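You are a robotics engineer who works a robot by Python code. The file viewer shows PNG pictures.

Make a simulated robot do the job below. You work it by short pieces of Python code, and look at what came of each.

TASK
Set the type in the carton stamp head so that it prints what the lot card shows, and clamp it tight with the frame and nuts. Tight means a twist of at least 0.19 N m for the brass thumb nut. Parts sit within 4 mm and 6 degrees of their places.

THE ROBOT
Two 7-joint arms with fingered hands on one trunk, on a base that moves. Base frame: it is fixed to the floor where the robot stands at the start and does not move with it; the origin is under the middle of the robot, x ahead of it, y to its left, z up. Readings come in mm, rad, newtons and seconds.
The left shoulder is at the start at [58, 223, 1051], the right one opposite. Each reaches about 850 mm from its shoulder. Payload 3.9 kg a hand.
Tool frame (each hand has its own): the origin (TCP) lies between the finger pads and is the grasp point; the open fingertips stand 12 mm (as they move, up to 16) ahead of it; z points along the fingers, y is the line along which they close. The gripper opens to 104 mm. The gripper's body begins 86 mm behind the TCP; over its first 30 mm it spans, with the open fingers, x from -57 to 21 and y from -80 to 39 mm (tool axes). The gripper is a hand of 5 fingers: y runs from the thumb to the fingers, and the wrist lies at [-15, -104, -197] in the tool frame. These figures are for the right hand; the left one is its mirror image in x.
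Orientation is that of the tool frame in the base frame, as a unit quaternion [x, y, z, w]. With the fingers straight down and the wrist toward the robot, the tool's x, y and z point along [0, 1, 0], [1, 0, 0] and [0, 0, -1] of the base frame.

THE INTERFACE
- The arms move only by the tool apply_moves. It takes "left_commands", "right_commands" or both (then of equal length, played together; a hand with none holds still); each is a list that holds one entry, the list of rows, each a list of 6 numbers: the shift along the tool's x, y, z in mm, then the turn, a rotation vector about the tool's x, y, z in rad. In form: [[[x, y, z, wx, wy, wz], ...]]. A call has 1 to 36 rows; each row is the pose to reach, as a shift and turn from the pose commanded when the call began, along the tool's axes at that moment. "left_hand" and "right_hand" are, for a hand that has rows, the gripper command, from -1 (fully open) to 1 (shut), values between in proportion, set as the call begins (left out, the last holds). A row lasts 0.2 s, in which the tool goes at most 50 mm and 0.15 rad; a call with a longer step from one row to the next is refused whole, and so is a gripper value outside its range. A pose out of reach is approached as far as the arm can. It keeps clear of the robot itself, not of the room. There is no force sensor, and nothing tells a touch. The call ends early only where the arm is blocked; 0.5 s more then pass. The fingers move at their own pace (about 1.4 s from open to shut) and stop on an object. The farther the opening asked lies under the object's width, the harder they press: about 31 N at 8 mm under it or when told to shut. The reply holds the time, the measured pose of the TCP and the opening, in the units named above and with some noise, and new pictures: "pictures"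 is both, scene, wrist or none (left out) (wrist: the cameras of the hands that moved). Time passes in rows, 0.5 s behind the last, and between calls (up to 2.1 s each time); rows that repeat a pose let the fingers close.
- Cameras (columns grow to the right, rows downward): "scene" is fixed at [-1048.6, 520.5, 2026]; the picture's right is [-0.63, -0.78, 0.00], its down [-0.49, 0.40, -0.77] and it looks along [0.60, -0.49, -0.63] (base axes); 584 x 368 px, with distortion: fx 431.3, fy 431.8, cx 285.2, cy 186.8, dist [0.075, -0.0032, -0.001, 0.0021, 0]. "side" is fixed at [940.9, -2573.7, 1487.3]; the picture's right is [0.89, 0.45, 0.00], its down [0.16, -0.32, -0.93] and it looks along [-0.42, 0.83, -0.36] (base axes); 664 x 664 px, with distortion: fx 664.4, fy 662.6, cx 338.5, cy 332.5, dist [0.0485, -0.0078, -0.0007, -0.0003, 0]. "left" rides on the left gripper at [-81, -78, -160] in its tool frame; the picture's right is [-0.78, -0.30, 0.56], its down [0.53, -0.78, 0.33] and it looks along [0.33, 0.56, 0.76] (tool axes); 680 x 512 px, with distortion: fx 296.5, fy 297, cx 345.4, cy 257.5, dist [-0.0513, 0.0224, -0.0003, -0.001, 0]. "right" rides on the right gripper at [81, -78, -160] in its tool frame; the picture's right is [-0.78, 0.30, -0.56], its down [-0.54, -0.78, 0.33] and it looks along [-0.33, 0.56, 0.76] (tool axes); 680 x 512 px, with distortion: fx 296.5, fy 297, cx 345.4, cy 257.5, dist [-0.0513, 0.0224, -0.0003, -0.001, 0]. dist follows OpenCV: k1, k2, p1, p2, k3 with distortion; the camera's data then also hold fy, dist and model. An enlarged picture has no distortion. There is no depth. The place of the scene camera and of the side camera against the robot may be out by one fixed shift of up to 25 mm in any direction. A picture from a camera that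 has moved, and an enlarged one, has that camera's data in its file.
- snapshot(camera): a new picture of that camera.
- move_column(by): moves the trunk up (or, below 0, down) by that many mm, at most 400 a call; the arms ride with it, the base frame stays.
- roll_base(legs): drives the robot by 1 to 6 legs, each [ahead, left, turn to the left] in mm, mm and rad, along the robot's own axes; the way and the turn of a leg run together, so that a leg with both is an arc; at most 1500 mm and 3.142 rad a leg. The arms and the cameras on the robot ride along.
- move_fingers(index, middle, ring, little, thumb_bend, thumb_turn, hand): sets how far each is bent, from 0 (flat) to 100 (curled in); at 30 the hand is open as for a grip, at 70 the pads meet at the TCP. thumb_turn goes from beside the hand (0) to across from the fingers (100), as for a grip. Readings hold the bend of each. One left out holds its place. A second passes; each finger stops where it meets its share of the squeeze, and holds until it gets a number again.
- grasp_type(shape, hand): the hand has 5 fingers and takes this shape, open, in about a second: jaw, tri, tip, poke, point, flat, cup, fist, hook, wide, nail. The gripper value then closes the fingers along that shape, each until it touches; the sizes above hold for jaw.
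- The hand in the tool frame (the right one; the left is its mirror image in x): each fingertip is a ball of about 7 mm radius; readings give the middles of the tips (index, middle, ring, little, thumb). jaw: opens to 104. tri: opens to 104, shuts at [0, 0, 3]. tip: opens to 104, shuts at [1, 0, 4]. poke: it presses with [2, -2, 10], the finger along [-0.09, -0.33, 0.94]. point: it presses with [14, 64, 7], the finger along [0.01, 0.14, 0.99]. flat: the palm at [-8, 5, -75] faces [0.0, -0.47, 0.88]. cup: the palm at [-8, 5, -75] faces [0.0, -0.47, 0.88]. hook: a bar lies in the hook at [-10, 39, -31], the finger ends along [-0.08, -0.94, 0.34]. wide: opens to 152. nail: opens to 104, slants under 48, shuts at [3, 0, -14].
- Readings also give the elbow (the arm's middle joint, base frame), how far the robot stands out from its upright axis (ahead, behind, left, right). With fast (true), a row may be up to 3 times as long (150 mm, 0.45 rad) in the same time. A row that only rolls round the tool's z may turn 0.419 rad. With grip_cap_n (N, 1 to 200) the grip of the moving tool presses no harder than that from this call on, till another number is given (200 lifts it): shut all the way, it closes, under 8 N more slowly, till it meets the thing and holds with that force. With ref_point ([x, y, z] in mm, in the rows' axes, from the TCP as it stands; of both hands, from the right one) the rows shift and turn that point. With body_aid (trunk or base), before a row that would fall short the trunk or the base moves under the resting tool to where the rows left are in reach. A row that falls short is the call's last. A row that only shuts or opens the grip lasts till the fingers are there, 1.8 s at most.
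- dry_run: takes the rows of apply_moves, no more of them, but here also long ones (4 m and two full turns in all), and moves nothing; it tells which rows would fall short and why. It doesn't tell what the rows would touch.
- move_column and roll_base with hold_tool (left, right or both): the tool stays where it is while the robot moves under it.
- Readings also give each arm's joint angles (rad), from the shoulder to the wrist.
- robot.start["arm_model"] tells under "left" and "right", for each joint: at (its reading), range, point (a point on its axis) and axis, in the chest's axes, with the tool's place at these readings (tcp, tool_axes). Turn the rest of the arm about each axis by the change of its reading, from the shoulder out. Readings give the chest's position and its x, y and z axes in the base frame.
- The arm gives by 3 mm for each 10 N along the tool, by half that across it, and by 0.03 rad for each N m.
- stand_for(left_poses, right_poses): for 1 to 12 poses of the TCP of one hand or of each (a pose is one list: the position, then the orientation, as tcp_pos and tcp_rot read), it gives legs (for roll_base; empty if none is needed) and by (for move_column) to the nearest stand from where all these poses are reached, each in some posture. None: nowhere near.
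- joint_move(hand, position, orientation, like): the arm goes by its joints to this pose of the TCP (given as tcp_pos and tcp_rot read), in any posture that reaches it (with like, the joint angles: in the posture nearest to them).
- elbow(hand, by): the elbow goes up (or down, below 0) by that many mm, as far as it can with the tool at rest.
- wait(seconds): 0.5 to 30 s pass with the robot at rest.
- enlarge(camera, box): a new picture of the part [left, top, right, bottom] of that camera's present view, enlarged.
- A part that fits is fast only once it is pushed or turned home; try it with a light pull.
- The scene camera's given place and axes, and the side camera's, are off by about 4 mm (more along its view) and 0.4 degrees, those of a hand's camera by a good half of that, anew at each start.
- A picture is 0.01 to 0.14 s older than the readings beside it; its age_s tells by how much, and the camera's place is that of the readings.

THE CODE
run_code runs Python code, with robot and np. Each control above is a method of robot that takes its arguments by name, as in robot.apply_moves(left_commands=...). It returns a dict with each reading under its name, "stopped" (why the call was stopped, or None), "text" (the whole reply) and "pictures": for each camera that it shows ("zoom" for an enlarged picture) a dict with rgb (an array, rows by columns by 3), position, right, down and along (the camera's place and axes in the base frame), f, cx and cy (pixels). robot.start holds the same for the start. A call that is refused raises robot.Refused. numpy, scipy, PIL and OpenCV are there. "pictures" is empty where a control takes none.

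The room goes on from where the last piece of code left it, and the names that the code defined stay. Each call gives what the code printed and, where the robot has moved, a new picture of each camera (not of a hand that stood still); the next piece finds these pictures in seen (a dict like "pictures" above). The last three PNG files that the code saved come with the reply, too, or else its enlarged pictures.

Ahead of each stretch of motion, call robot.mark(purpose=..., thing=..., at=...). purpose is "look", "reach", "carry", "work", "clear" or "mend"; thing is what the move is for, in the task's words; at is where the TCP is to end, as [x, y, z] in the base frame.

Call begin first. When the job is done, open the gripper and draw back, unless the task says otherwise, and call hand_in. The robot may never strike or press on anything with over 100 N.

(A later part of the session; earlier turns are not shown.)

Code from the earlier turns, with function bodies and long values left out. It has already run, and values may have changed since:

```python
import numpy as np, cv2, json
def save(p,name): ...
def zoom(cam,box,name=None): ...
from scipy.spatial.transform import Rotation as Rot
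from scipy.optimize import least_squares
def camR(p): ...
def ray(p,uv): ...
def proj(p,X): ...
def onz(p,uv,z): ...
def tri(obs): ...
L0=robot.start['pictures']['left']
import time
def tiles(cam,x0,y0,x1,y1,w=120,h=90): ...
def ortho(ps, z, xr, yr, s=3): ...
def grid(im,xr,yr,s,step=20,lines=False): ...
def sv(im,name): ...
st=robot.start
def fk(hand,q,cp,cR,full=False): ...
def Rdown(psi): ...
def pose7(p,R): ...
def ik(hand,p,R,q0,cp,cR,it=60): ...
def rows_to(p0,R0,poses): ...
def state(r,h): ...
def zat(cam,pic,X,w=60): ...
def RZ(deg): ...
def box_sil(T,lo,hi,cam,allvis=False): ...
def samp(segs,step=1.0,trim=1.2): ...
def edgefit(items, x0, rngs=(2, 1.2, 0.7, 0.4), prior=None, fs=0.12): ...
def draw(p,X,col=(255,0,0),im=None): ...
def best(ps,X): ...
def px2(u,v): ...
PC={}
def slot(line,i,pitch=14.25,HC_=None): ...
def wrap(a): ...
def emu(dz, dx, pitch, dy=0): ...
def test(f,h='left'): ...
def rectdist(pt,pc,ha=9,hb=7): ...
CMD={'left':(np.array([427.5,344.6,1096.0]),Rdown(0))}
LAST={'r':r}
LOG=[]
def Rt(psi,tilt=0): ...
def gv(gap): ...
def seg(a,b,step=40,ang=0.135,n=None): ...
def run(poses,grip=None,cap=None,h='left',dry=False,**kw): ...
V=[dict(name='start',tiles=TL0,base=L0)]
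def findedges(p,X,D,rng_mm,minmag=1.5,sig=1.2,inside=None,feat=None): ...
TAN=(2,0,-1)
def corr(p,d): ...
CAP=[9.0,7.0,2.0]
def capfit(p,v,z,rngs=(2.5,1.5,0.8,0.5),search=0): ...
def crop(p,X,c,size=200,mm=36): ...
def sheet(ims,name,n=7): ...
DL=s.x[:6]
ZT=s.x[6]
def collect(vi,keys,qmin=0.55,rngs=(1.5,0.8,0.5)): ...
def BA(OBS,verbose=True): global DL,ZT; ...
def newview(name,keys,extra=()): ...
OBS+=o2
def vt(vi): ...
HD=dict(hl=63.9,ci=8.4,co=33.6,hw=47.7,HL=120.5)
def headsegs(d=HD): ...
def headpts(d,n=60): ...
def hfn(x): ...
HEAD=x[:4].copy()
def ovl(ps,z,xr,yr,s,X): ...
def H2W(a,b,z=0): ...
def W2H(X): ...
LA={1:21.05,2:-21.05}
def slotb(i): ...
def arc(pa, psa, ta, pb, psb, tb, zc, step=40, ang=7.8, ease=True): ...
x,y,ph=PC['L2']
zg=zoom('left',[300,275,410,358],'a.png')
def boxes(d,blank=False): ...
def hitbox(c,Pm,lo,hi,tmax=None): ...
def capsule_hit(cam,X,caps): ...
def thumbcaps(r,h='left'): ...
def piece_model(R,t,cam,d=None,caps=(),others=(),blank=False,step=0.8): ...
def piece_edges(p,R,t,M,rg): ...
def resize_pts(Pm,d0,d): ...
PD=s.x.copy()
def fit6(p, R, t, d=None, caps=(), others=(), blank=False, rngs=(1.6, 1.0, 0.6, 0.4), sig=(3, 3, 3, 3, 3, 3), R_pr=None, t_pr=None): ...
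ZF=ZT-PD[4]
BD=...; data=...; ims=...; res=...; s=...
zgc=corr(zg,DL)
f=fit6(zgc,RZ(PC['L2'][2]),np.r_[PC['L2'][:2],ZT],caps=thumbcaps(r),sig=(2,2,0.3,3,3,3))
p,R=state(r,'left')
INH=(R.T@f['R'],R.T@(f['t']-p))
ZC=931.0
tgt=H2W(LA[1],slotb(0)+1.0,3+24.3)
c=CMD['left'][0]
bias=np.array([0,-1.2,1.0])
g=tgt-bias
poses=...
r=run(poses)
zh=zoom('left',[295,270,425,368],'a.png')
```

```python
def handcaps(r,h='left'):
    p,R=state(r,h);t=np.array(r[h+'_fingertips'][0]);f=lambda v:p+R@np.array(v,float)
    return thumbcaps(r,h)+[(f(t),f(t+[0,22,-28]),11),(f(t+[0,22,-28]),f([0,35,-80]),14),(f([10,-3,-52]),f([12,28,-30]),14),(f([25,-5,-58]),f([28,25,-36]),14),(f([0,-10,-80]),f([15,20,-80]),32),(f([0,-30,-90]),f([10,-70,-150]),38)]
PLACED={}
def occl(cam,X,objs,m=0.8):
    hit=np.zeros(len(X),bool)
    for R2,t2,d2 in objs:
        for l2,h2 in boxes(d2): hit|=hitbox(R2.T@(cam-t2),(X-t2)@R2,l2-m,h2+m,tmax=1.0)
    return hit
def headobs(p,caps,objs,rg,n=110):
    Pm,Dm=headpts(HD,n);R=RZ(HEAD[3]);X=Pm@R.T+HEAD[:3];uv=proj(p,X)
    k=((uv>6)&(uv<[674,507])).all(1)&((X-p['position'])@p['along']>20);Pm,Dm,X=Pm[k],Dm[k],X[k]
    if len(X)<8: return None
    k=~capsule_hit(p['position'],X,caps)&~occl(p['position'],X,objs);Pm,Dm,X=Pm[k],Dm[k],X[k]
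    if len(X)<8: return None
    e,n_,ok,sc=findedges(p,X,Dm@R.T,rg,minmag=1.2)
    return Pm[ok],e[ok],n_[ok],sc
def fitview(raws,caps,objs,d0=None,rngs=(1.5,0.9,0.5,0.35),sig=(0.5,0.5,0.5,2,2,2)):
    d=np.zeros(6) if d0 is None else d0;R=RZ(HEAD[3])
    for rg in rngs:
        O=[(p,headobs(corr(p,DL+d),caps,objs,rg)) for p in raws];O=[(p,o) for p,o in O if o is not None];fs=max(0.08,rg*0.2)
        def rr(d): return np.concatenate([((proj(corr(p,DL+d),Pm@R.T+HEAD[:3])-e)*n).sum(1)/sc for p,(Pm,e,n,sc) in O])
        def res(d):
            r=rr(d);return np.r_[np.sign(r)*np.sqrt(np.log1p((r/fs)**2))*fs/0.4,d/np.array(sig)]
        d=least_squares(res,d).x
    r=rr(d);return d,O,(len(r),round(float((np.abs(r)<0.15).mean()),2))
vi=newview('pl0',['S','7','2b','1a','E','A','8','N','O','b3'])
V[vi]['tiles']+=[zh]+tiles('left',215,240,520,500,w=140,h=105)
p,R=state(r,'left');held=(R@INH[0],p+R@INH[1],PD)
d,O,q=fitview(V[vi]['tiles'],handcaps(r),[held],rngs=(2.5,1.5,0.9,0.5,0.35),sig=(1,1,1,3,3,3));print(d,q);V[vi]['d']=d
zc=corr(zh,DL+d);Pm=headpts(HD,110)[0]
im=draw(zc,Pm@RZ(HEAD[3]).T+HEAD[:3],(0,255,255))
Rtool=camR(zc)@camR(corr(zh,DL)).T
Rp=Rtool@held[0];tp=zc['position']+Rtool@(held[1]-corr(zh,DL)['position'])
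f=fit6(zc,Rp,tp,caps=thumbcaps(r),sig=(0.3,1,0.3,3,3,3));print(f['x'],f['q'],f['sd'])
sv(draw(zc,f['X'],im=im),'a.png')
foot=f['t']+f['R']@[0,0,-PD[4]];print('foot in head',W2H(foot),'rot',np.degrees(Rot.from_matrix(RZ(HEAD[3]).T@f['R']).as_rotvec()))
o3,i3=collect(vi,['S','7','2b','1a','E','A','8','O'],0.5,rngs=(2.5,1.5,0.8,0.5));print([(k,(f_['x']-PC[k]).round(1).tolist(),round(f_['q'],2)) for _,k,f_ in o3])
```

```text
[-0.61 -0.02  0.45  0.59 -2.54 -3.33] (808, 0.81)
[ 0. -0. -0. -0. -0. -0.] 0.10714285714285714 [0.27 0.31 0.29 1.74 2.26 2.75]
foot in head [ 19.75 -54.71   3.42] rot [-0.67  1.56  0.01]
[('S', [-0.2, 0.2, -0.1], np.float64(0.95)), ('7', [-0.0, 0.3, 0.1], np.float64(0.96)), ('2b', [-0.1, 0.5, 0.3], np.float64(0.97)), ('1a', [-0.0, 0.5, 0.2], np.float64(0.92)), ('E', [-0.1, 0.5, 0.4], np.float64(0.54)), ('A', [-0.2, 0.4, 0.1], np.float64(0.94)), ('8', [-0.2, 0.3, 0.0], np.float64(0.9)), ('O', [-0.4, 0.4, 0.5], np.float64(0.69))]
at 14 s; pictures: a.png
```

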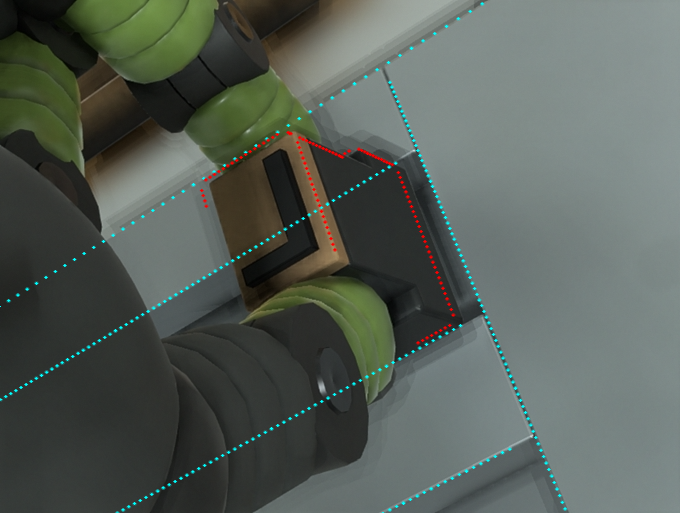

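```python
import scipy.optimize as so
def least_squares(f,x0,**k):
    x0=np.array(x0,float);s=so.least_squares(lambda y:f(y-1+x0),np.ones(len(x0)),**k);s.x=s.x-1+x0;return s
HOBS=[]
def BA(verbose=True):
    global DL,ZT,HEAD,ZF
    ks=sorted({k for _,k,_ in OBS});vs=sorted({v for v,_,_ in OBS}|{v for v,_,_,_ in HOBS});nv=len(vs);hk=list(HD)
    def unpack(x): return x[:6],x[6],x[7:11],x[11:16],x[16:16+6*nv].reshape(-1,6),x[16+6*nv:].reshape(-1,3)
    def res(x):
        d,z,H,hd,dv,pc=unpack(x);r=[d[:3]/2.5,d[3:]/4,(dv[:,:3]/0.3).ravel(),(dv[:,3:]/1.5).ravel()]
        for v,k,f in OBS:
            c=pc[ks.index(k)];p=corr(f['raw'],d+dv[vs.index(v)]);Pm=f['Pm'].copy()
            for a in range(3):
                m=np.abs(np.abs(Pm[:,a])-f['cap'][a])<1e-6;Pm[m,a]=np.sign(Pm[m,a])*CAP[a]
            r.append(((proj(p,Pm@RZ(c[2]).T+[c[0],c[1],z])-f['e'])*f['n']).sum(1)/f['sc']/0.3)
        for v,raw,(Pm,e,n,sc),h0 in HOBS:
            Q=Pm.copy()
            for ax,key in[(1,'hl'),(0,'ci'),(0,'co'),(0,'hw'),(1,'HL')]:
                m=np.abs(np.abs(Pm[:,ax])-h0[key])<1e-6;Q[m,ax]=np.sign(Pm[m,ax])*hd[hk.index(key)]
            r.append(((proj(corr(raw,d+dv[vs.index(v)]),Q@RZ(H[3]).T+H[:3])-e)*n).sum(1)/sc/0.4)
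        return np.concatenate(r)
    x0=np.r_[DL,ZT,HEAD,list(HD.values()),np.ravel([V[v].get('d',np.zeros(6)) for v in vs]),np.ravel([PC[k] for k in ks])]
    s=least_squares(res,x0,loss='soft_l1',f_scale=0.5,x_scale='jac',max_nfev=25);d,z,H,hd,dv,pc=unpack(s.x)
    sh=np.mean([c[:2]-PC[k][:2] for k,c in zip(ks,pc)],0)
    for k in PC:
        if k not in ks: PC[k][:2]+=sh
    DL=d.copy();ZT=z;HEAD=H.copy();HD.update(dict(zip(hk,hd)));ZF=ZT-PD[4]
    for v,a in zip(vs,dv):V[v]['d']=a.copy()
    for k,c in zip(ks,pc):PC[k]=c.copy()
    print('DL',DL,'ZT',round(ZT,2),'HEAD',HEAD,hd,'med',round(np.median(np.abs(s.fun)),3),'\n',dv)
def addhead(vi,objs,caps):
    for raw in V[vi]['tiles']:
        o=headobs(corr(raw,DL+V[vi]['d']),caps,objs,0.6,n=60)
        if o is not None: HOBS.append((vi,raw,o,dict(HD)))
addhead(0,[],[]);addhead(2,[],handcaps(V[2]['r']));addhead(3,[held],handcaps(r))
for o in o3:o[2]['cap']=list(CAP)
OBS+=o3;t=time.time();BA();print(time.time()-t)
def toolcam(raw,r,h='left'):
    # true tool pose as seen from the corrected camera of this view
    return state(r,h)
def inhand(raw,r,d,INH,dims,blank=False,sig=(0.25,1.5,1.5,4,4,4),others=(),rngs=(2.2,1.4,0.8,0.5,0.35)):
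    c0=corr(raw,DL);zc=corr(raw,DL+d);p,R=state(r,'left');Rv=camR(zc)@camR(c0).T
    pt=zc['position']+Rv@(p-c0['position']);Rtl=Rv@R
    f=fit6(zc,Rtl@INH[0],pt+Rtl@INH[1],dims,caps=thumbcaps(r),sig=sig,blank=blank,others=others,rngs=rngs)
    f['inh']=(Rtl.T@f['R'],Rtl.T@(f['t']-pt));f['tool']=(pt,Rtl);f['zc']=zc
    f['foot']=W2H(f['t']+f['R']@[0,0,-dims[4]]);return f
rg_=dict(left_tcp_pos=LOG[-2][1][0],left_tcp_rot=Rot.from_matrix(LOG[-2][1][1]).as_quat(),left_fingertips=[[-1.1,13,2.9]]*4+[[0.3,-13.9,1.7]])
f0=inhand(zg,rg_,np.zeros(6),INH,PD,sig=(2,2,2,4,4,4));print(f0['inh'][1],f0['t'],f0['q'],f0['sd'])
for sg in[(0.25,1.5,1.5,4,4,4),(3,3,3,4,4,4)]:
    f=inhand(zh,r,V[3]['d'],f0['inh'],PD,sig=sg);print(f['x'],f['q'],f['sd'],f['inh'][1],'foot',f['foot'],np.degrees(Rot.from_matrix(RZ(HEAD[3]).T@f['R']).as_rotvec()))
sv(draw(f['zc'],f['X']),'a.png');print(r['left_fingertips'])
```

```text
DL [ 0.2  -1.31  0.22 -0.95  0.69  1.68] ZT 896.42 HEAD [359.28 201.49 880.67   5.57] [ 64.29   8.5   33.6   47.97 120.18] med 0.077 
 [[ 0.06 -0.02 -0.04 -1.35  2.61  0.54]
 [-0.02 -0.06 -0.04 -0.28 -0.81  0.75]
 [ 0.09  0.11  0.24  0.49  1.01 -0.15]
 [-0.17 -0.02 -0.05  0.45 -1.62 -1.27]]
18.669053077697754
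[ 0.56 -0.48 -5.72] [484.32 173.23 897.12] 0.6548672566371682 [0.54 0.44 0.96 0.22 0.62 0.46]
[-0.05 -0.22 -1.5   2.09  0.73  0.28] 0.7982456140350878 [0.21 0.19 0.39 0.15 0.3  0.3 ] [ 0.   -0.48 -4.23] foot [ 19.12 -55.42   2.66] [-0.1   2.37  0.34]
[-0.07 -0.23 -1.47  2.1   0.69  0.26] 0.7807017543859649 [0.46 0.4  0.81 0.21 0.47 0.3 ] [-0.01 -0.51 -4.26] foot [ 19.11 -55.43   2.68] [-0.09  2.32  0.33]
[[-1.1, 13.0, 2.9], [9.0, -1.6, -58.3], [25.3, -4.9, -65.1], [37.9, -4.8, -70.5], [0.3, -13.9, 1.7]]
at 14 s; pictures: a.png
```

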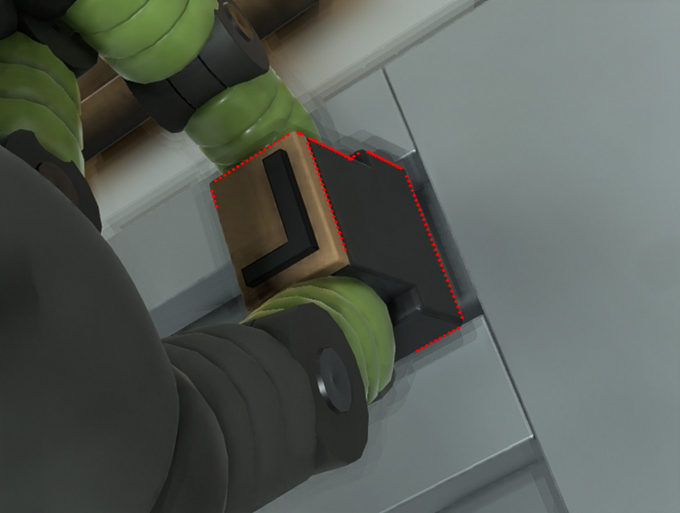

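```python
def delta_cmd(f,dims,a,b,z,flip=False,rot=True):
    # commanded tool pose that brings the foot's centre to (a,b,z) of the head, upright
    Rw=RZ(HEAD[3]+(180 if (f['R'][:2,0]@RZ(HEAD[3])[:2,0])<0 else 0));dR=Rw@f['R'].T if rot else np.eye(3)
    foot=f['t']+f['R']@[0,0,-dims[4]];pt,Rtl=f['tool']
    newp=H2W(a,b,z)+dR@(pt-foot)
    return (CMD['left'][0]+(newp-pt),dR@CMD['left'][1])
def look(INH,dims,blank=False,name='a.png',sig=(0.25,1.5,1.5,4,4,4),objs=None):
    r=LAST['r'];zh=zoom('left',[295,270,425,368]);wide=[zoom('left',[300,200,520,366]),zoom('left',[230,320,470,501])]
    p,R=state(r,'left');held=(R@INH[0],p+R@INH[1],dims);oth=[(RZ(v[2]),np.r_[v[:2],v[3]],v[4]) for v in PLACED.values()]
    d,O,q=fitview([zh]+wide,handcaps(r),[held]+oth,rngs=(2,1.2,0.7,0.4))
    f=inhand(zh,r,d,INH,dims,blank,sig,others=oth);f['d']=d;f['raw']=[zh]+wide
    ro=np.degrees(Rot.from_matrix(RZ(HEAD[3]+(180 if (f['R'][:2,0]@RZ(HEAD[3])[:2,0])<0 else 0))@f['R'].T).as_rotvec())@RZ(HEAD[3])
    print('view',d,q,'| piece q',round(f['q'],2),f['n'],'inh',f['inh'][1],'FOOT',f['foot'],'rot',-ro)
    im=draw(f['zc'],f['X'])
    for p_,o in O:
        if p_ is zh: im=draw(f['zc'],o[0]@RZ(HEAD[3]).T+HEAD[:3],(0,255,255),im)
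    if name: sv(im,name)
    return f
r=run([delta_cmd(f,PD,LA[1],slotb(0)+0.3,0.9)])
f2=look(f['inh'],PD)
```

```text
t 15.0 tcp [387.  147.3 906.7] err [-0.21 -0.84  1.42] deg [-0.21  0.2   0.04] gap 16.8 elb [230.5, 446.7, 1167.8]  
view [-0.25 -0.53 -0.1   0.68 -0.92 -1.02] (530, 0.82) | piece q 0.63 119 inh [ 0.8  -0.22 -2.23] FOOT [ 20.4  -57.23  -0.55] rot [-2.53  4.34  1.86]
at 15 s; pictures: scene, side, a.png
```

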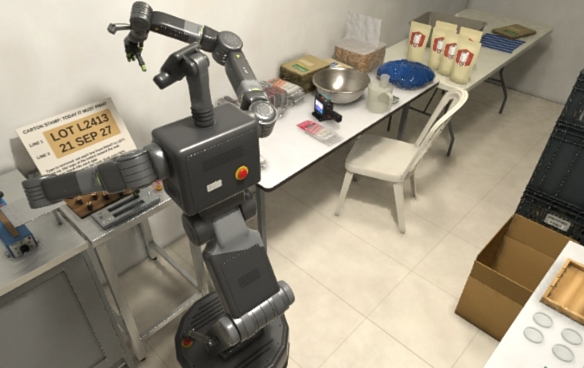

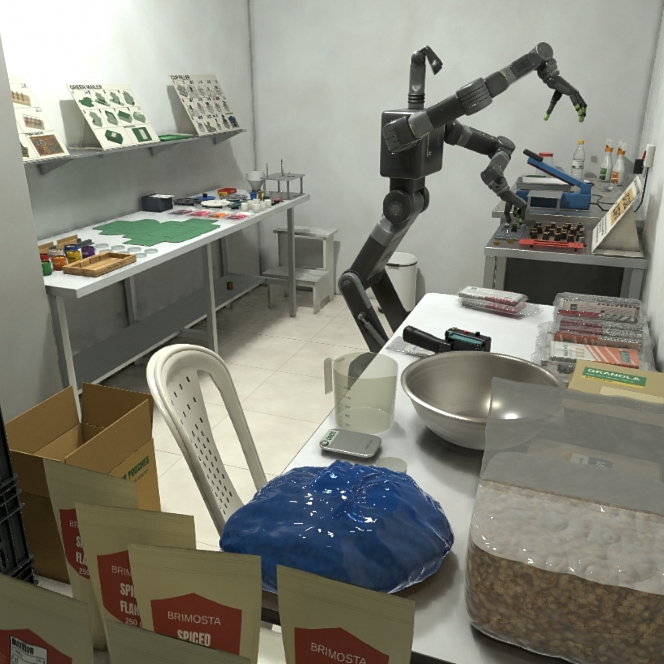

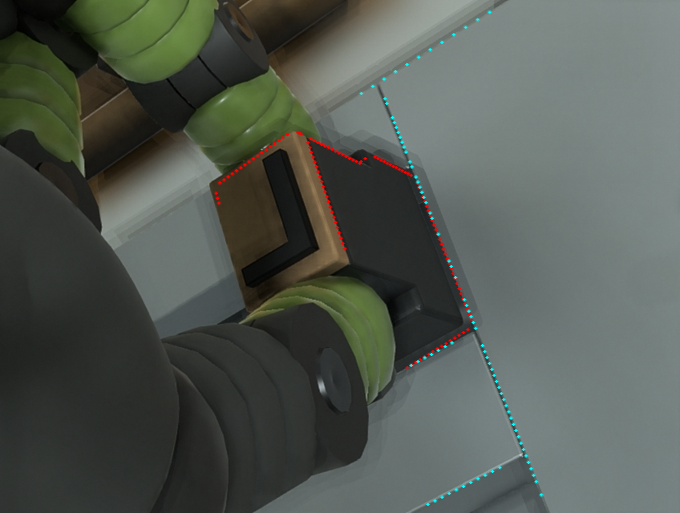

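```python
def refit(f,INH,dims,blank=False,rngs=(0.45,0.3),sig=(0.25,0.5,0.5,1,1,1),name='a.png'):
    g=inhand(f['raw'][0],LAST['r'],f['d'],INH,dims,blank,sig,rngs=rngs);g['d']=f['d'];g['raw']=f['raw']
    ro=np.degrees(Rot.from_matrix(RZ(HEAD[3]+(180 if (g['R'][:2,0]@RZ(HEAD[3])[:2,0])<0 else 0))@g['R'].T).as_rotvec())@RZ(HEAD[3])
    print('q',round(g['q'],2),g['x'],'inh',g['inh'][1],'FOOT',g['foot'],'rot',-ro);sv(draw(g['zc'],g['X']),name);return g
f2=refit(f2,f['inh'],PD)
zoom('left',[355,290,405,345],'b.png');zoom('side',[496,215,536,250],'c.png')
```

```text
q 0.41 [-0.02 -0.11 -0.04 -0.05  0.29  0.03] inh [-0.12 -0.48 -4.21] FOOT [ 21.99 -56.78   1.31] rot [0.05 0.51 0.1 ]
at 15 s; pictures: a.png, b.png, c.png
```

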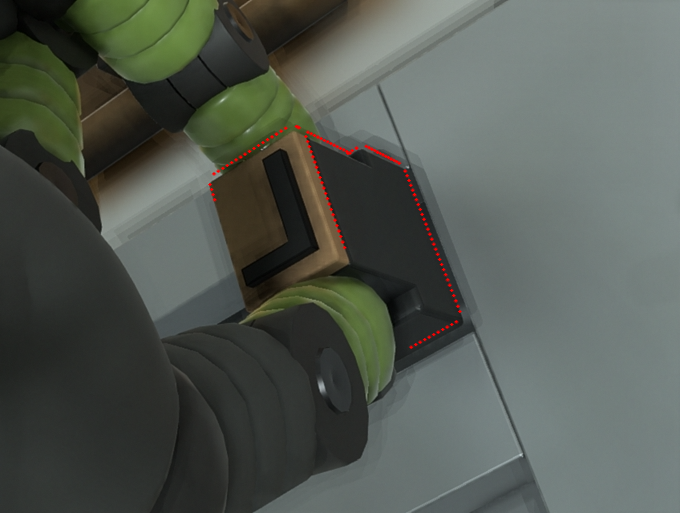

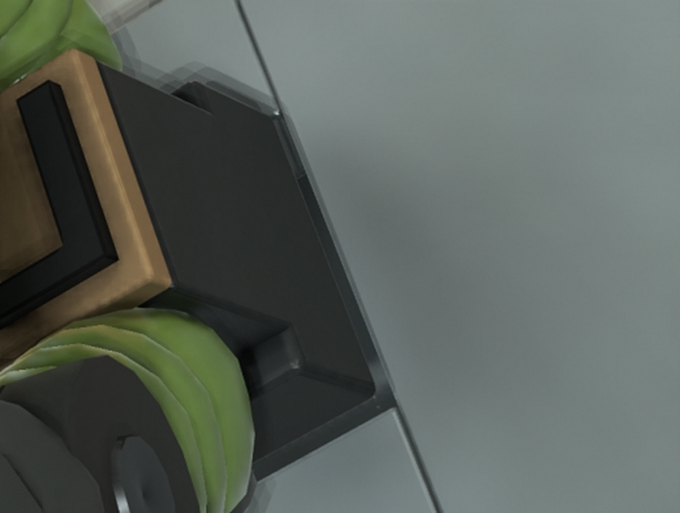

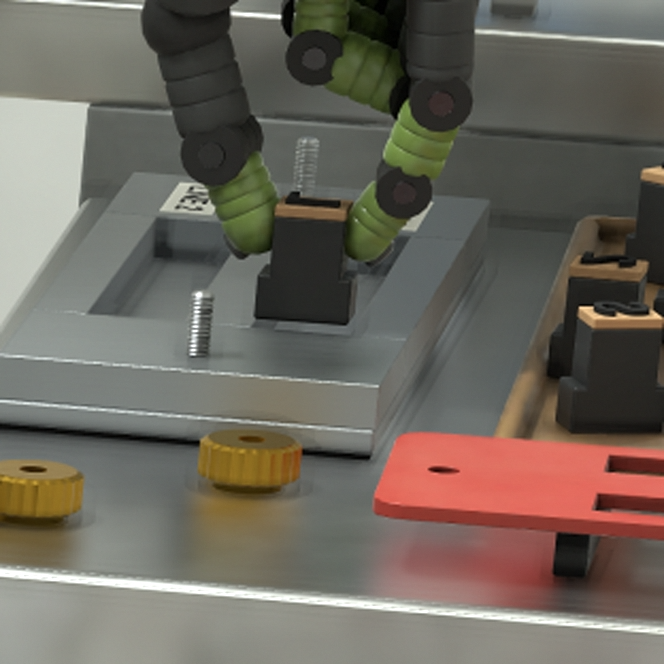

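```python
def orth(R): U,_,Vt=np.linalg.svd(R);return U@Vt
prs=[(L0,st),(V[2]['base'],V[2]['r']),(V[3]['base'],V[3]['r']),(f2['raw'][0],LAST['r']),(zg,rg_),(seen.get('left',V[3]['base']),V[3]['r'])][:5]
Ms=[]
for c,rr_ in prs:
    p,R=state(rr_,'left');Ms.append((R.T@camR(c),R.T@(c['position']-p)));print(Ms[-1][1],Rot.from_matrix(Ms[-1][0]).as_rotvec()*1000)
MR=orth(sum(m[0] for m in Ms));MT=np.mean([m[1] for m in Ms],0)
def tool_from(raw,d=np.zeros(6)):
    c0=corr(raw,DL);zc=corr(raw,DL+d);R=orth(camR(raw))@MR.T;p=raw['position']-R@MT;Rv=camR(zc)@camR(c0).T
    return zc['position']+Rv@(p-c0['position']),Rv@R
def inhand(raw,r,d,INH,dims,blank=False,sig=(0.25,1.5,1.5,4,4,4),others=(),rngs=(2.2,1.4,0.8,0.5,0.35)):
    zc=corr(raw,DL+d);pt,Rtl=tool_from(raw,d)
    f=fit6(zc,Rtl@INH[0],pt+Rtl@INH[1],dims,caps=thumbcaps(r),sig=sig,blank=blank,others=others,rngs=rngs)
    f['inh']=(Rtl.T@f['R'],Rtl.T@(f['t']-pt));f['tool']=(pt,Rtl);f['zc']=zc
    f['foot']=W2H(f['t']+f['R']@[0,0,-dims[4]]);return f
f0=inhand(zg,rg_,np.zeros(6),INH,PD,sig=(2,2,2,4,4,4));print(f0['inh'][1],f0['t'],f0['q'],f0['sd'])
f1=inhand(zh,V[3]['r'],V[3]['d'],f['inh'],PD,sig=(2,2,2,4,4,4));print(f1['inh'][1],f1['foot'],f1['q'],f1['sd'])
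f2=refit(f2,f1['inh'],PD)
```

```text
[ -79.03  -77.93 -159.48] [ -676.28  -673.75 -2507.15]
[ -78.4   -77.35 -159.72] [ -674.74  -671.48 -2505.5 ]
[ -80.15  -78.34 -159.23] [ -675.83  -669.26 -2505.79]
[ -80.27  -79.44 -159.09] [ -676.52  -670.23 -2505.26]
[ -78.73  -77.54 -160.13] [ -671.82  -671.37 -2510.99]
[-0.22 -1.51 -6.63] [484.6  172.36 898.31] 0.7964601769911505 [0.37 0.3  0.66 0.18 0.39 0.33]
[ 0.72 -0.1  -4.45] [ 19.14 -55.4    2.59] 0.7982456140350878 [0.44 0.34 0.77 0.2  0.45 0.3 ]
q 0.77 [ 0.03  0.   -0.03 -0.08 -0.15 -0.02] inh [ 0.73 -0.09 -4.43] FOOT [ 21.31 -56.71   1.15] rot [0.02 0.06 0.03]
at 15 s; pictures: a.png
```

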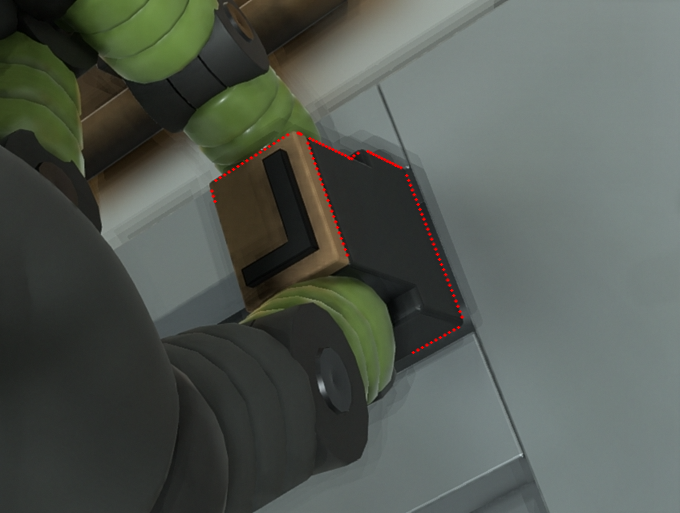

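```python
pA=delta_cmd(f2,PD,LA[1],slotb(0),-4);pB=delta_cmd(f2,PD,LA[1],slotb(0)-0.1,-10.8)
r=run([pA,pB])
def look(INH,dims,blank=False,name='a.png',sig=(0.25,1.5,1.5,4,4,4),rngs=(1.6,1.0,0.6,0.35),inside=False):
    r=LAST['r'];zh=zoom('left',[295,270,425,368]);wide=[zoom('left',[300,200,520,366]),zoom('left',[230,320,470,501])]
    p,R=tool_from(zh);held=(R@INH[0],p+R@INH[1],dims);oth=[(RZ(v[2]),np.r_[v[:2],v[3]],v[4]) for v in PLACED.values()]
    d,O,q=fitview([zh]+wide,handcaps(r),[held]+oth,rngs=(2,1.2,0.7,0.4))
    f=inhand(zh,r,d,INH,dims,blank,sig,others=oth+([HEADBOX()] if inside else []),rngs=rngs);f['d']=d;f['raw']=[zh]+wide
    ro=np.degrees(Rot.from_matrix(RZ(HEAD[3]+(180 if (f['R'][:2,0]@RZ(HEAD[3])[:2,0])<0 else 0))@f['R'].T).as_rotvec())@RZ(HEAD[3])
    f['rot']=-ro
    print('view',d,q,'| piece q',round(f['q'],2),f['n'],'inh',f['inh'][1],'FOOT',f['foot'],'rot',-ro)
    im=draw(f['zc'],f['X'])
    for p_,o in O:
        if p_ is zh: im=draw(f['zc'],o[0]@RZ(HEAD[3]).T+HEAD[:3],(0,255,255),im)
    f['im']=im
    if name: sv(im,name)
    return f
def HEADBOX(): return (RZ(HEAD[3]),HEAD[:3],np.array([48,120,48,10,14,1.]))
f3=look(f2['inh'],PD,inside=True,sig=(0.25,0.7,1,2,2,2),rngs=(1,0.6,0.35));zoom('side',[496,215,536,250],'c.png')
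```

```text
t 15.9 tcp [386.7 148.6 895.2] err [-0.24  0.67  1.87] deg [-0.11  0.19  0.07] gap 17.1 elb [226.3, 441.3, 1160.4]  
view [-0.06 -0.13  0.4   0.64  0.02  0.29] (497, 0.81) | piece q 0.88 42 inh [ 0.65 -0.05 -4.51] FOOT [ 21.05 -56.38 -11.07] rot [-0.21  0.29  0.31]
at 16 s; pictures: scene, left, side, a.png, c.png
```

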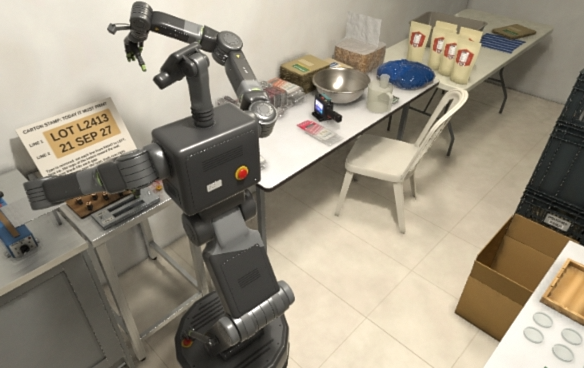

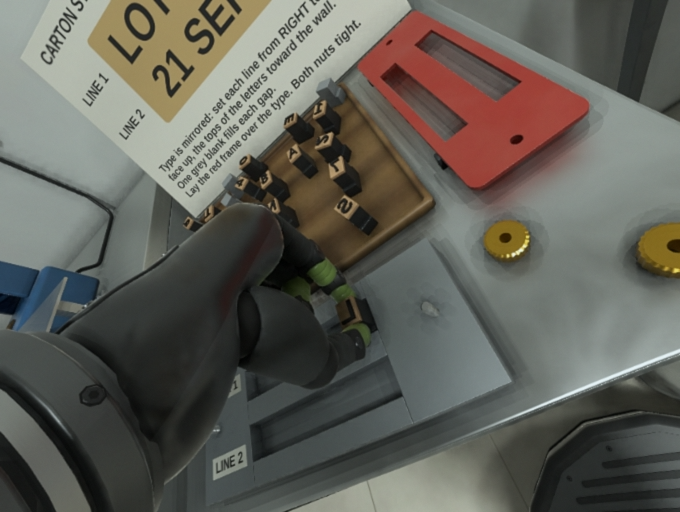

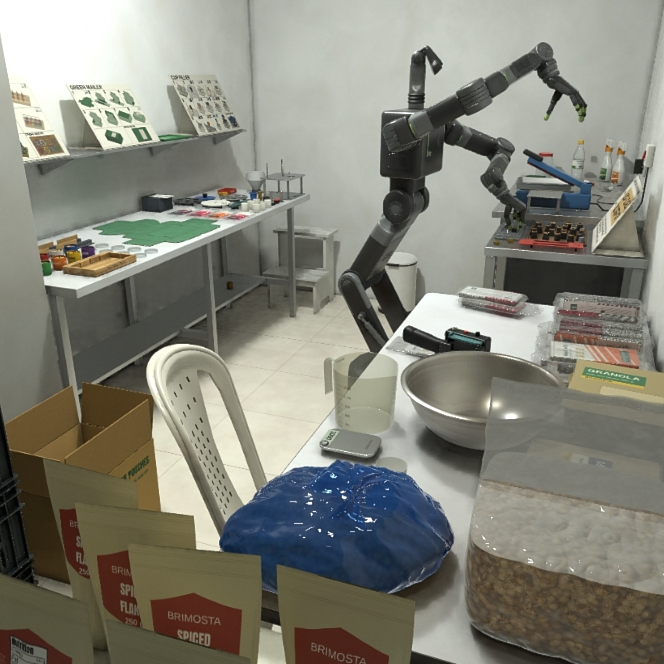

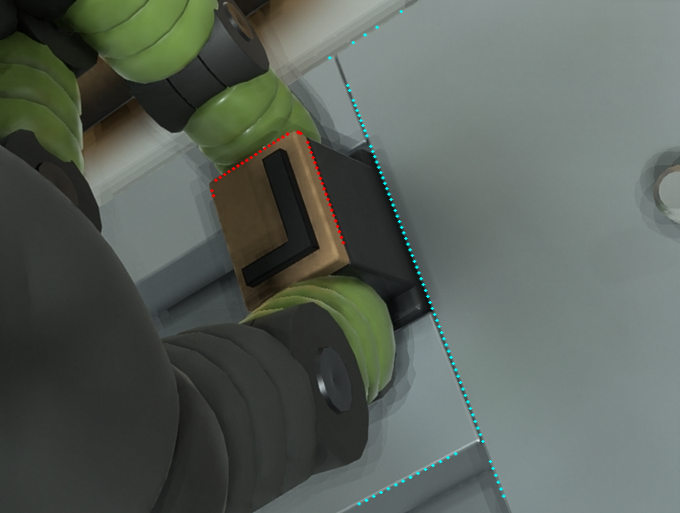

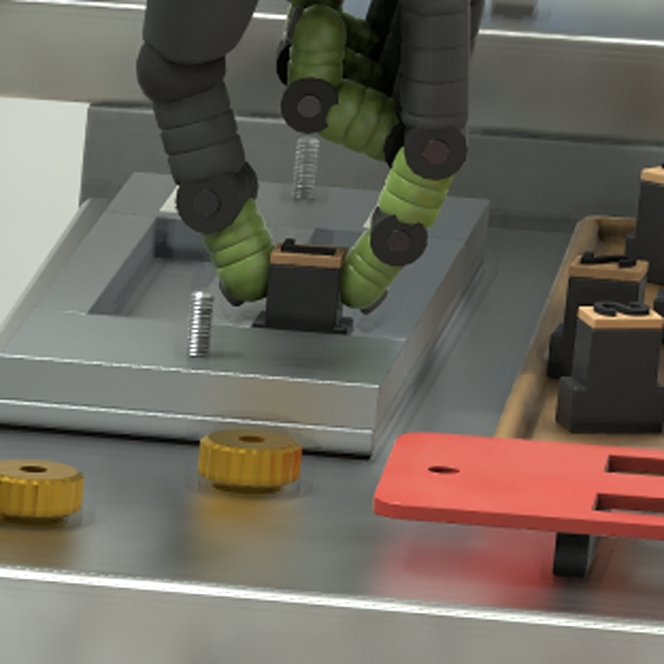

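```python
def glyph(k,vi,s=22,dz=1.2):
    v,u=np.mgrid[0:20*s,0:16*s];loc=np.stack([10-v/s,8-u/s,np.zeros(u.shape)],-1).reshape(-1,3)
    X=loc@RZ(PC[k][2]).T+[*PC[k][:2],ZT+dz];p=best(vt(vi),[*PC[k][:2],ZT]);uv=proj(p,X).reshape(20*s,16*s,2).astype(np.float32)
    im=cv2.remap(p['rgb'],uv[...,0],uv[...,1],cv2.INTER_CUBIC)
    cv2.line(im,(0,10*s),(16*s,10*s),(0,255,255),1);cv2.line(im,(8*s,0),(8*s,20*s),(0,255,255),1);return im
sheet([glyph('S',2),glyph('S',0),glyph('3',0),glyph('O',0),glyph('O',2),glyph('O',1)],'a.png',3)
sheet([cv2.flip(glyph(k,0,s=9),1) for k in['O','T','L1','2a','4','1b','3','2c','1a','S','E','P','2b','7']],'b.png',7)
```

```text
at 16 s; pictures: a.png, b.png
```

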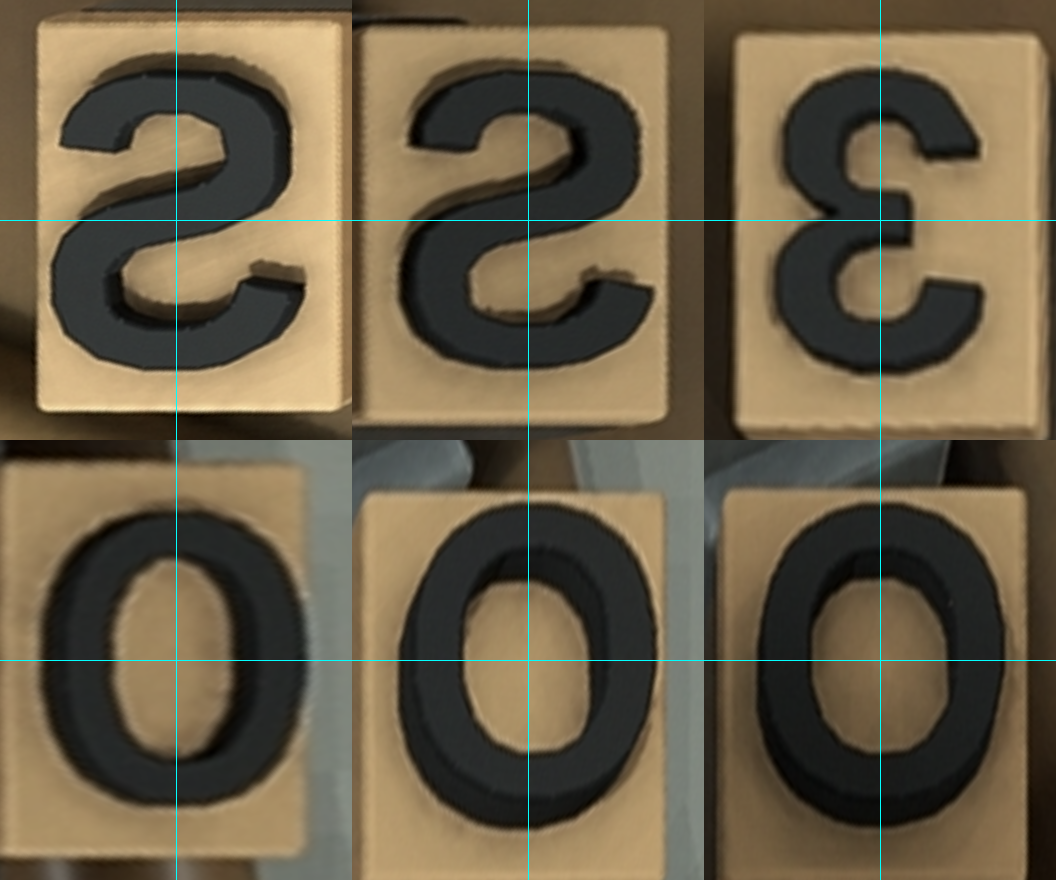

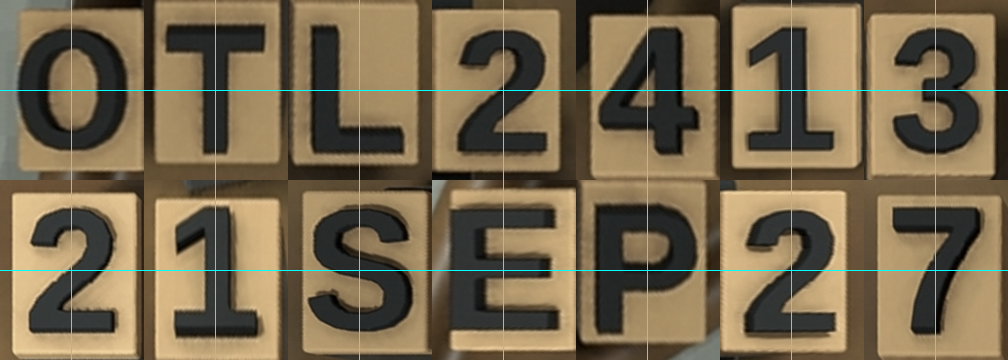

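```python
G=np.array([0.3,-0.2,2.5]);BIAS=np.array([-0.3,-0.7,1.1]);ST=dict(psi=HEAD[3],tilt=0)
def dims(k): return BD if k[0]=='b' else PD
def ztop(k): return ZF+dims(k)[4]
def depth(k): return 6.0 if k[0]=='b' else 6.8
def setplaced(k,f):
    t=f['t'];PLACED[k]=[t[0],t[1],HEAD[3],HEAD[2]-11+dims(k)[4],dims(k)];ST['lastb']=f['foot'][1]
def pickpose(k,psi,tilt,up=0,off=(0,0)):
    R=Rt(psi,tilt);c=np.r_[PC[k][:2],ztop(k)-depth(k)+up]+RZ(psi)@[off[0],off[1],0];return c-R@G,R
def goto_piece(k,psi,tilt=0,opening=24,release=True):
    c,Rc=CMD['left'];p,R=pickpose(k,psi,tilt,up=25 if k[0]!='b' else 27.5);p=p-BIAS;zc=926.0
    if release:
        robot.mark(purpose='clear',thing='type piece '+ST.get('held','L'),at=[float(c[0]),float(c[1]),zc])
    poses=[(c,Rc),(c+[0,0,9],Rc),(np.r_[c[:2],zc-4],Rc)]+arc(c,ST['psi'],ST['tilt'],p,psi,tilt,zc)
    poses[-1]=(p,R)
    t=run(poses,dry=True)
    if 'short' in t: print(t);raise RuntimeError('reach')
    t=run(poses[:-1][-20:]+[(p,R),(p-[0,0,28],R)],dry=True)
    if 'short' in t: print('down:',t);raise RuntimeError('reach')
    robot.mark(purpose='reach',thing='type piece '+name(k),at=[float(v) for v in pickpose(k,psi,tilt)[0]])
    run(poses,grip=gv(opening));ST.update(psi=psi,tilt=tilt,k=k)
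def name(k): return 'blank' if k[0]=='b' else k[0]
def trayobjs(k): return [(RZ(PC[j][2]),np.r_[PC[j][:2],ztop(j)],dims(j)) for j in PC if j!=k and j not in PLACED and np.linalg.norm(PC[j][:2]-PC[k][:2])<60]
def see_piece(k,name_='a.png'):
    r=LAST['r'];z=zoom('left',[305,270,435,368]);zc=corr(z,DL)
    f=fit6(zc,RZ(PC[k][2]),np.r_[PC[k][:2],ztop(k)],dims(k),caps=thumbcaps(r),others=trayobjs(k),blank=k[0]=='b',rngs=(2.2,1.4,0.8,0.5,0.35),sig=(3,3,0.05,0.05,0.05,3))
    print('see',k,'dx',f['x'],'q',round(f['q'],2),f['n']);f['tool']=tool_from(z);f['im']=draw(zc,f['X']);sv(f['im'],name_)
    return f
setplaced('L2',f3)
goto_piece('O',PC['O'][2],15,opening=21.5)
fo=see_piece('O');zoom('side',[555,212,595,252],'b.png')
```

```text
t 19.9 tcp [631.3 245.9 917.1] err [-0.78 -0.31  1.09] deg [-0.2  -0.05  0.19] gap 19.4 elb [304.9, 308.1, 1155.1]  
see O dx [-1.65  0.72 -0.    0.03  0.   -0.15] q 0.68 108
at 20 s; pictures: scene, left, side, a.png, b.png
```

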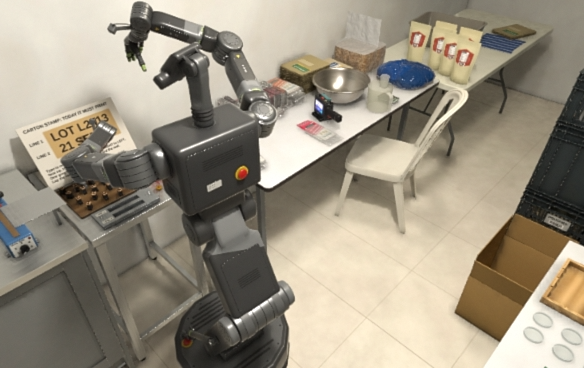

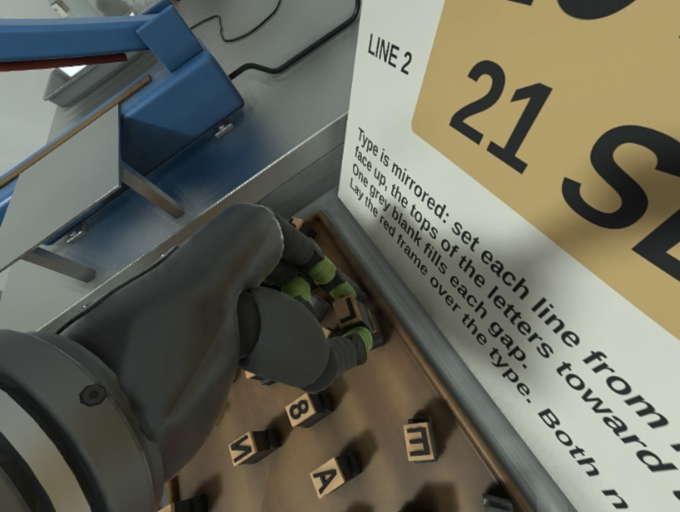

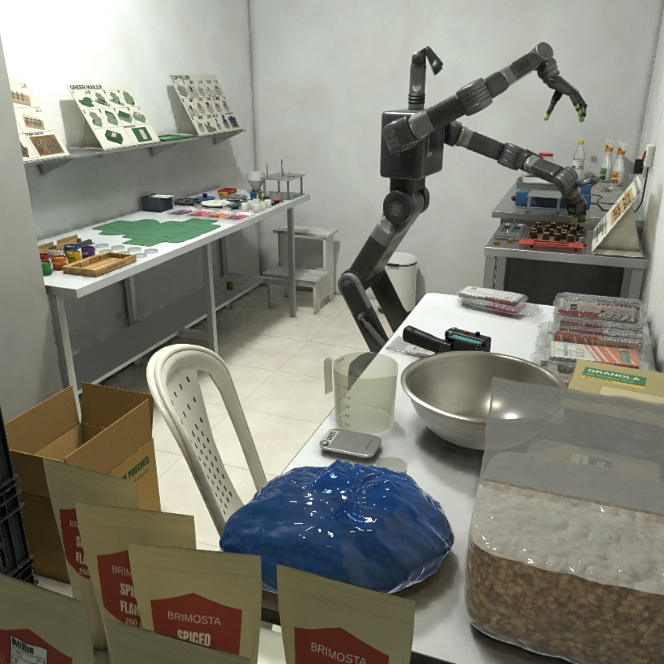

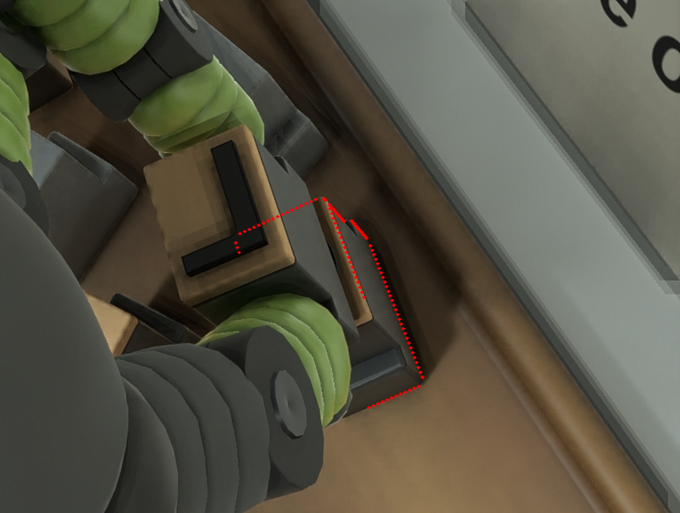

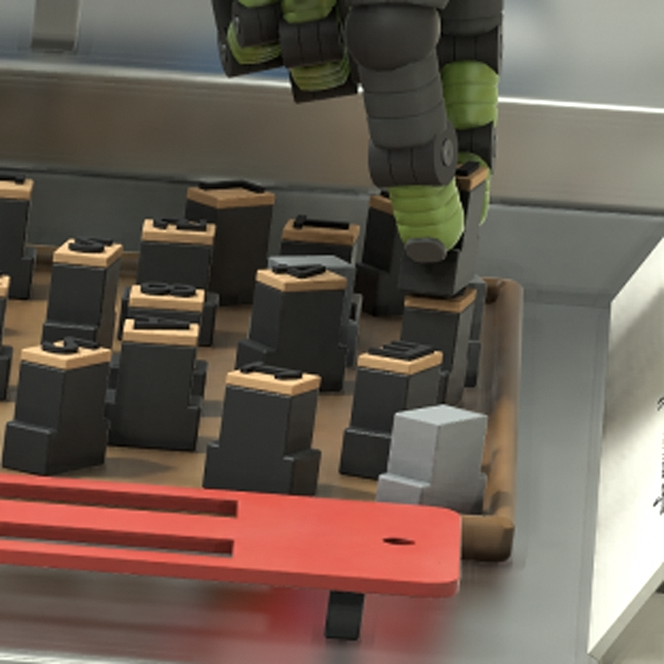

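```python
del PLACED['L2']
z=zoom('left',[305,270,435,368]);r=LAST['r'];print(r['left_fingertips'])
zc=corr(z,DL);pt,Rtl=tool_from(z)
def res(x):
    R=Rtl@f3['inh'][0]@cv2.Rodrigues(np.radians(x[3:]))[0];t=pt+Rtl@x[:3]
    return np.r_[(proj(zc,np.array([[8.94,6.86,0],[8.94,-6.86,0],[-8.94,-6.86,0],[-8.94,6.86,0],[-8.94,-6.86,-2.6],[-11.85,-6.86,-29.4]])@R.T+t)-[[142,167],[241,123],[283,255],[183,308],[297,263],[358,337]]).ravel()/2,(x[1]+0.2)/0.5]
s=least_squares(res,[0.6,0,-9,0,0,0]);print(s.x,s.fun)
INH=(f3['inh'][0]@cv2.Rodrigues(np.radians(s.x[3:]))[0],s.x[:3])
f=inhand(z,r,np.zeros(6),INH,PD,sig=(0.4,1,1,3,3,3),rngs=(0.8,0.5,0.35));print(f['inh'],f['q'],f['t'],f['R']);sv(draw(zc,f['X']),'a.png')
zoom('scene',[85,175,165,226],'b.png')
```

```text
[[-0.1, 15.3, 4.2], [9.6, -2.4, -59.1], [25.3, -4.9, -65.1], [37.9, -4.8, -70.5], [-0.2, -17.5, 1.9]]
[-0.67 -0.67 -8.13 15.19 -3.6  -1.22] [-0.37  1.22 -0.01  0.93  2.15  0.92 -0.57 -2.78 -1.67 -0.16  0.34 -0.44 -0.94]
(array([[-0.02,  0.96, -0.26],
       [ 1.  ,  0.02,  0.01],
       [ 0.01, -0.26, -0.96]]), array([-1.11, -0.52, -8.35])) 0.7959183673469388 [629.76 244.05 926.44] [[ 0.09 -1.    0.  ]
 [ 1.    0.09  0.01]
 [-0.01  0.    1.  ]]
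at 20 s; pictures: a.png, b.png
```

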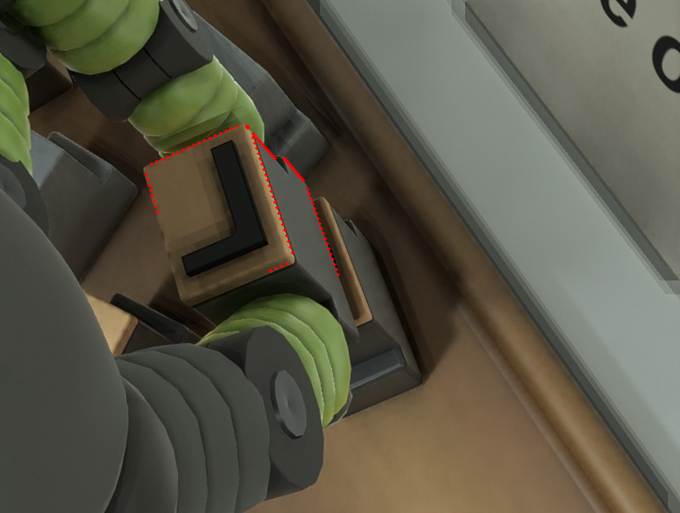

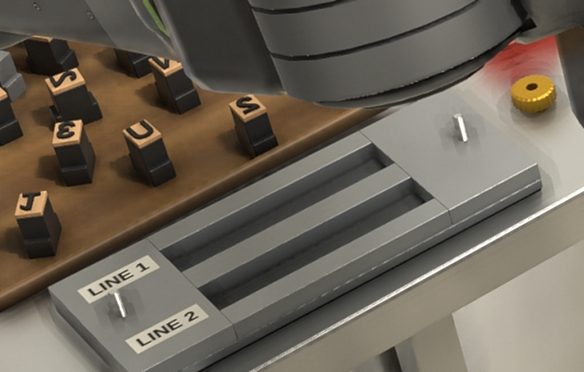

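```python
B0=-57.1;PITCH=14.05
def nomb(i): return B0+PITCH*i
def carry(k,INH,line,i,psi,gapb=2.2,mark='carry'):
    c,Rc=CMD['left'];d=dims(k);tilt=ST['tilt'];R=Rt(psi,tilt)
    footl=INH[1]+INH[0]@[0,0,-d[4]]
    b=min(nomb(i)+gapb,56.9) if i<8 else nomb(8)+1.6
    p=H2W(LA[line],b,4.0)-R@footl-BIAS
    zc=905.5+(p[2]-HEAD[2]-4.0)
    robot.mark(purpose=mark,thing='type piece '+name(k),at=[float(v) for v in H2W(LA[line],nomb(i),-11)-R@footl])
    lift=[(c+[0,0,min(12,(zc-c[2])/2)],Rc),(np.r_[c[:2],zc-1],Rc)]
    side=RZ(HEAD[3])@[0,1.5,0]
    poses=lift+arc(c,ST['psi'],tilt,p+side,psi,tilt,zc)+[(p+[0,0,9]+side,R),(p,R)]
    for part in (poses[:36],poses[-15:]+[(p-[0,0,16],R)]):
        t=run(part,dry=True) if part is poses[:36] or len(poses)<=35 or True else ''
        if 'short' in t: print(t);raise RuntimeError('reach')
    run(poses);ST.update(psi=psi,held=name(k))
robot.mark(purpose='mend',thing='type piece L',at=[float(v) for v in CMD['left'][0]])
r=run([CMD['left']],grip=1,cap=12);print(r['left_fingertips'])
z=zoom('left',[305,270,435,368])
f=inhand(z,r,np.zeros(6),f['inh'],PD,sig=(0.6,1,1,3,3,3),rngs=(1.5,0.8,0.5,0.35));print(f['inh'],f['q'],f['t'])
carry('L2',f['inh'],1,0,HEAD[3],mark='mend')
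f1=look(f['inh'],PD,sig=(0.4,1.5,1.5,4,4,4));print(LAST['r']['left_fingertips'])
```

```text
t 20.6 tcp [631.3 246.2 916.9] err [-0.78 -0.01  0.89] deg [-0.19 -0.17  0.08] gap 15.0 elb [304.9, 308.1, 1155.1]  
[[-1.1, 12.9, 4.0], [8.6, -3.3, -48.5], [25.3, -7.6, -57.1], [35.8, -8.9, -64.1], [0.1, -15.5, 3.0]]
(array([[-0.01,  0.97, -0.26],
       [ 1.  ,  0.02,  0.03],
       [ 0.03, -0.26, -0.97]]), array([-1.15, -0.51, -8.29])) 0.8555555555555555 [629.84 244.34 926.25]
t 24.3 tcp [387.5 148.8 906.5] err [0.16 0.08 1.83] deg [-0.23  0.31 -0.05] gap 13.6 elb [188.4, 483.1, 1173.2]  
view [-0.12 -0.48  0.69  1.48 -0.65 -0.4 ] (414, 0.82) | piece q 0.93 96 inh [-1.36 -0.36 -8.68] FOOT [ 20.25 -55.8    5.15] rot [-0.06  2.57 -1.43]
[[-1.1, 12.9, 4.0], [8.2, -2.3, -57.7], [25.6, -5.4, -64.4], [36.2, -4.6, -69.2], [0.4, -13.6, 3.6]]
at 24 s; pictures: scene, left, side, a.png
```

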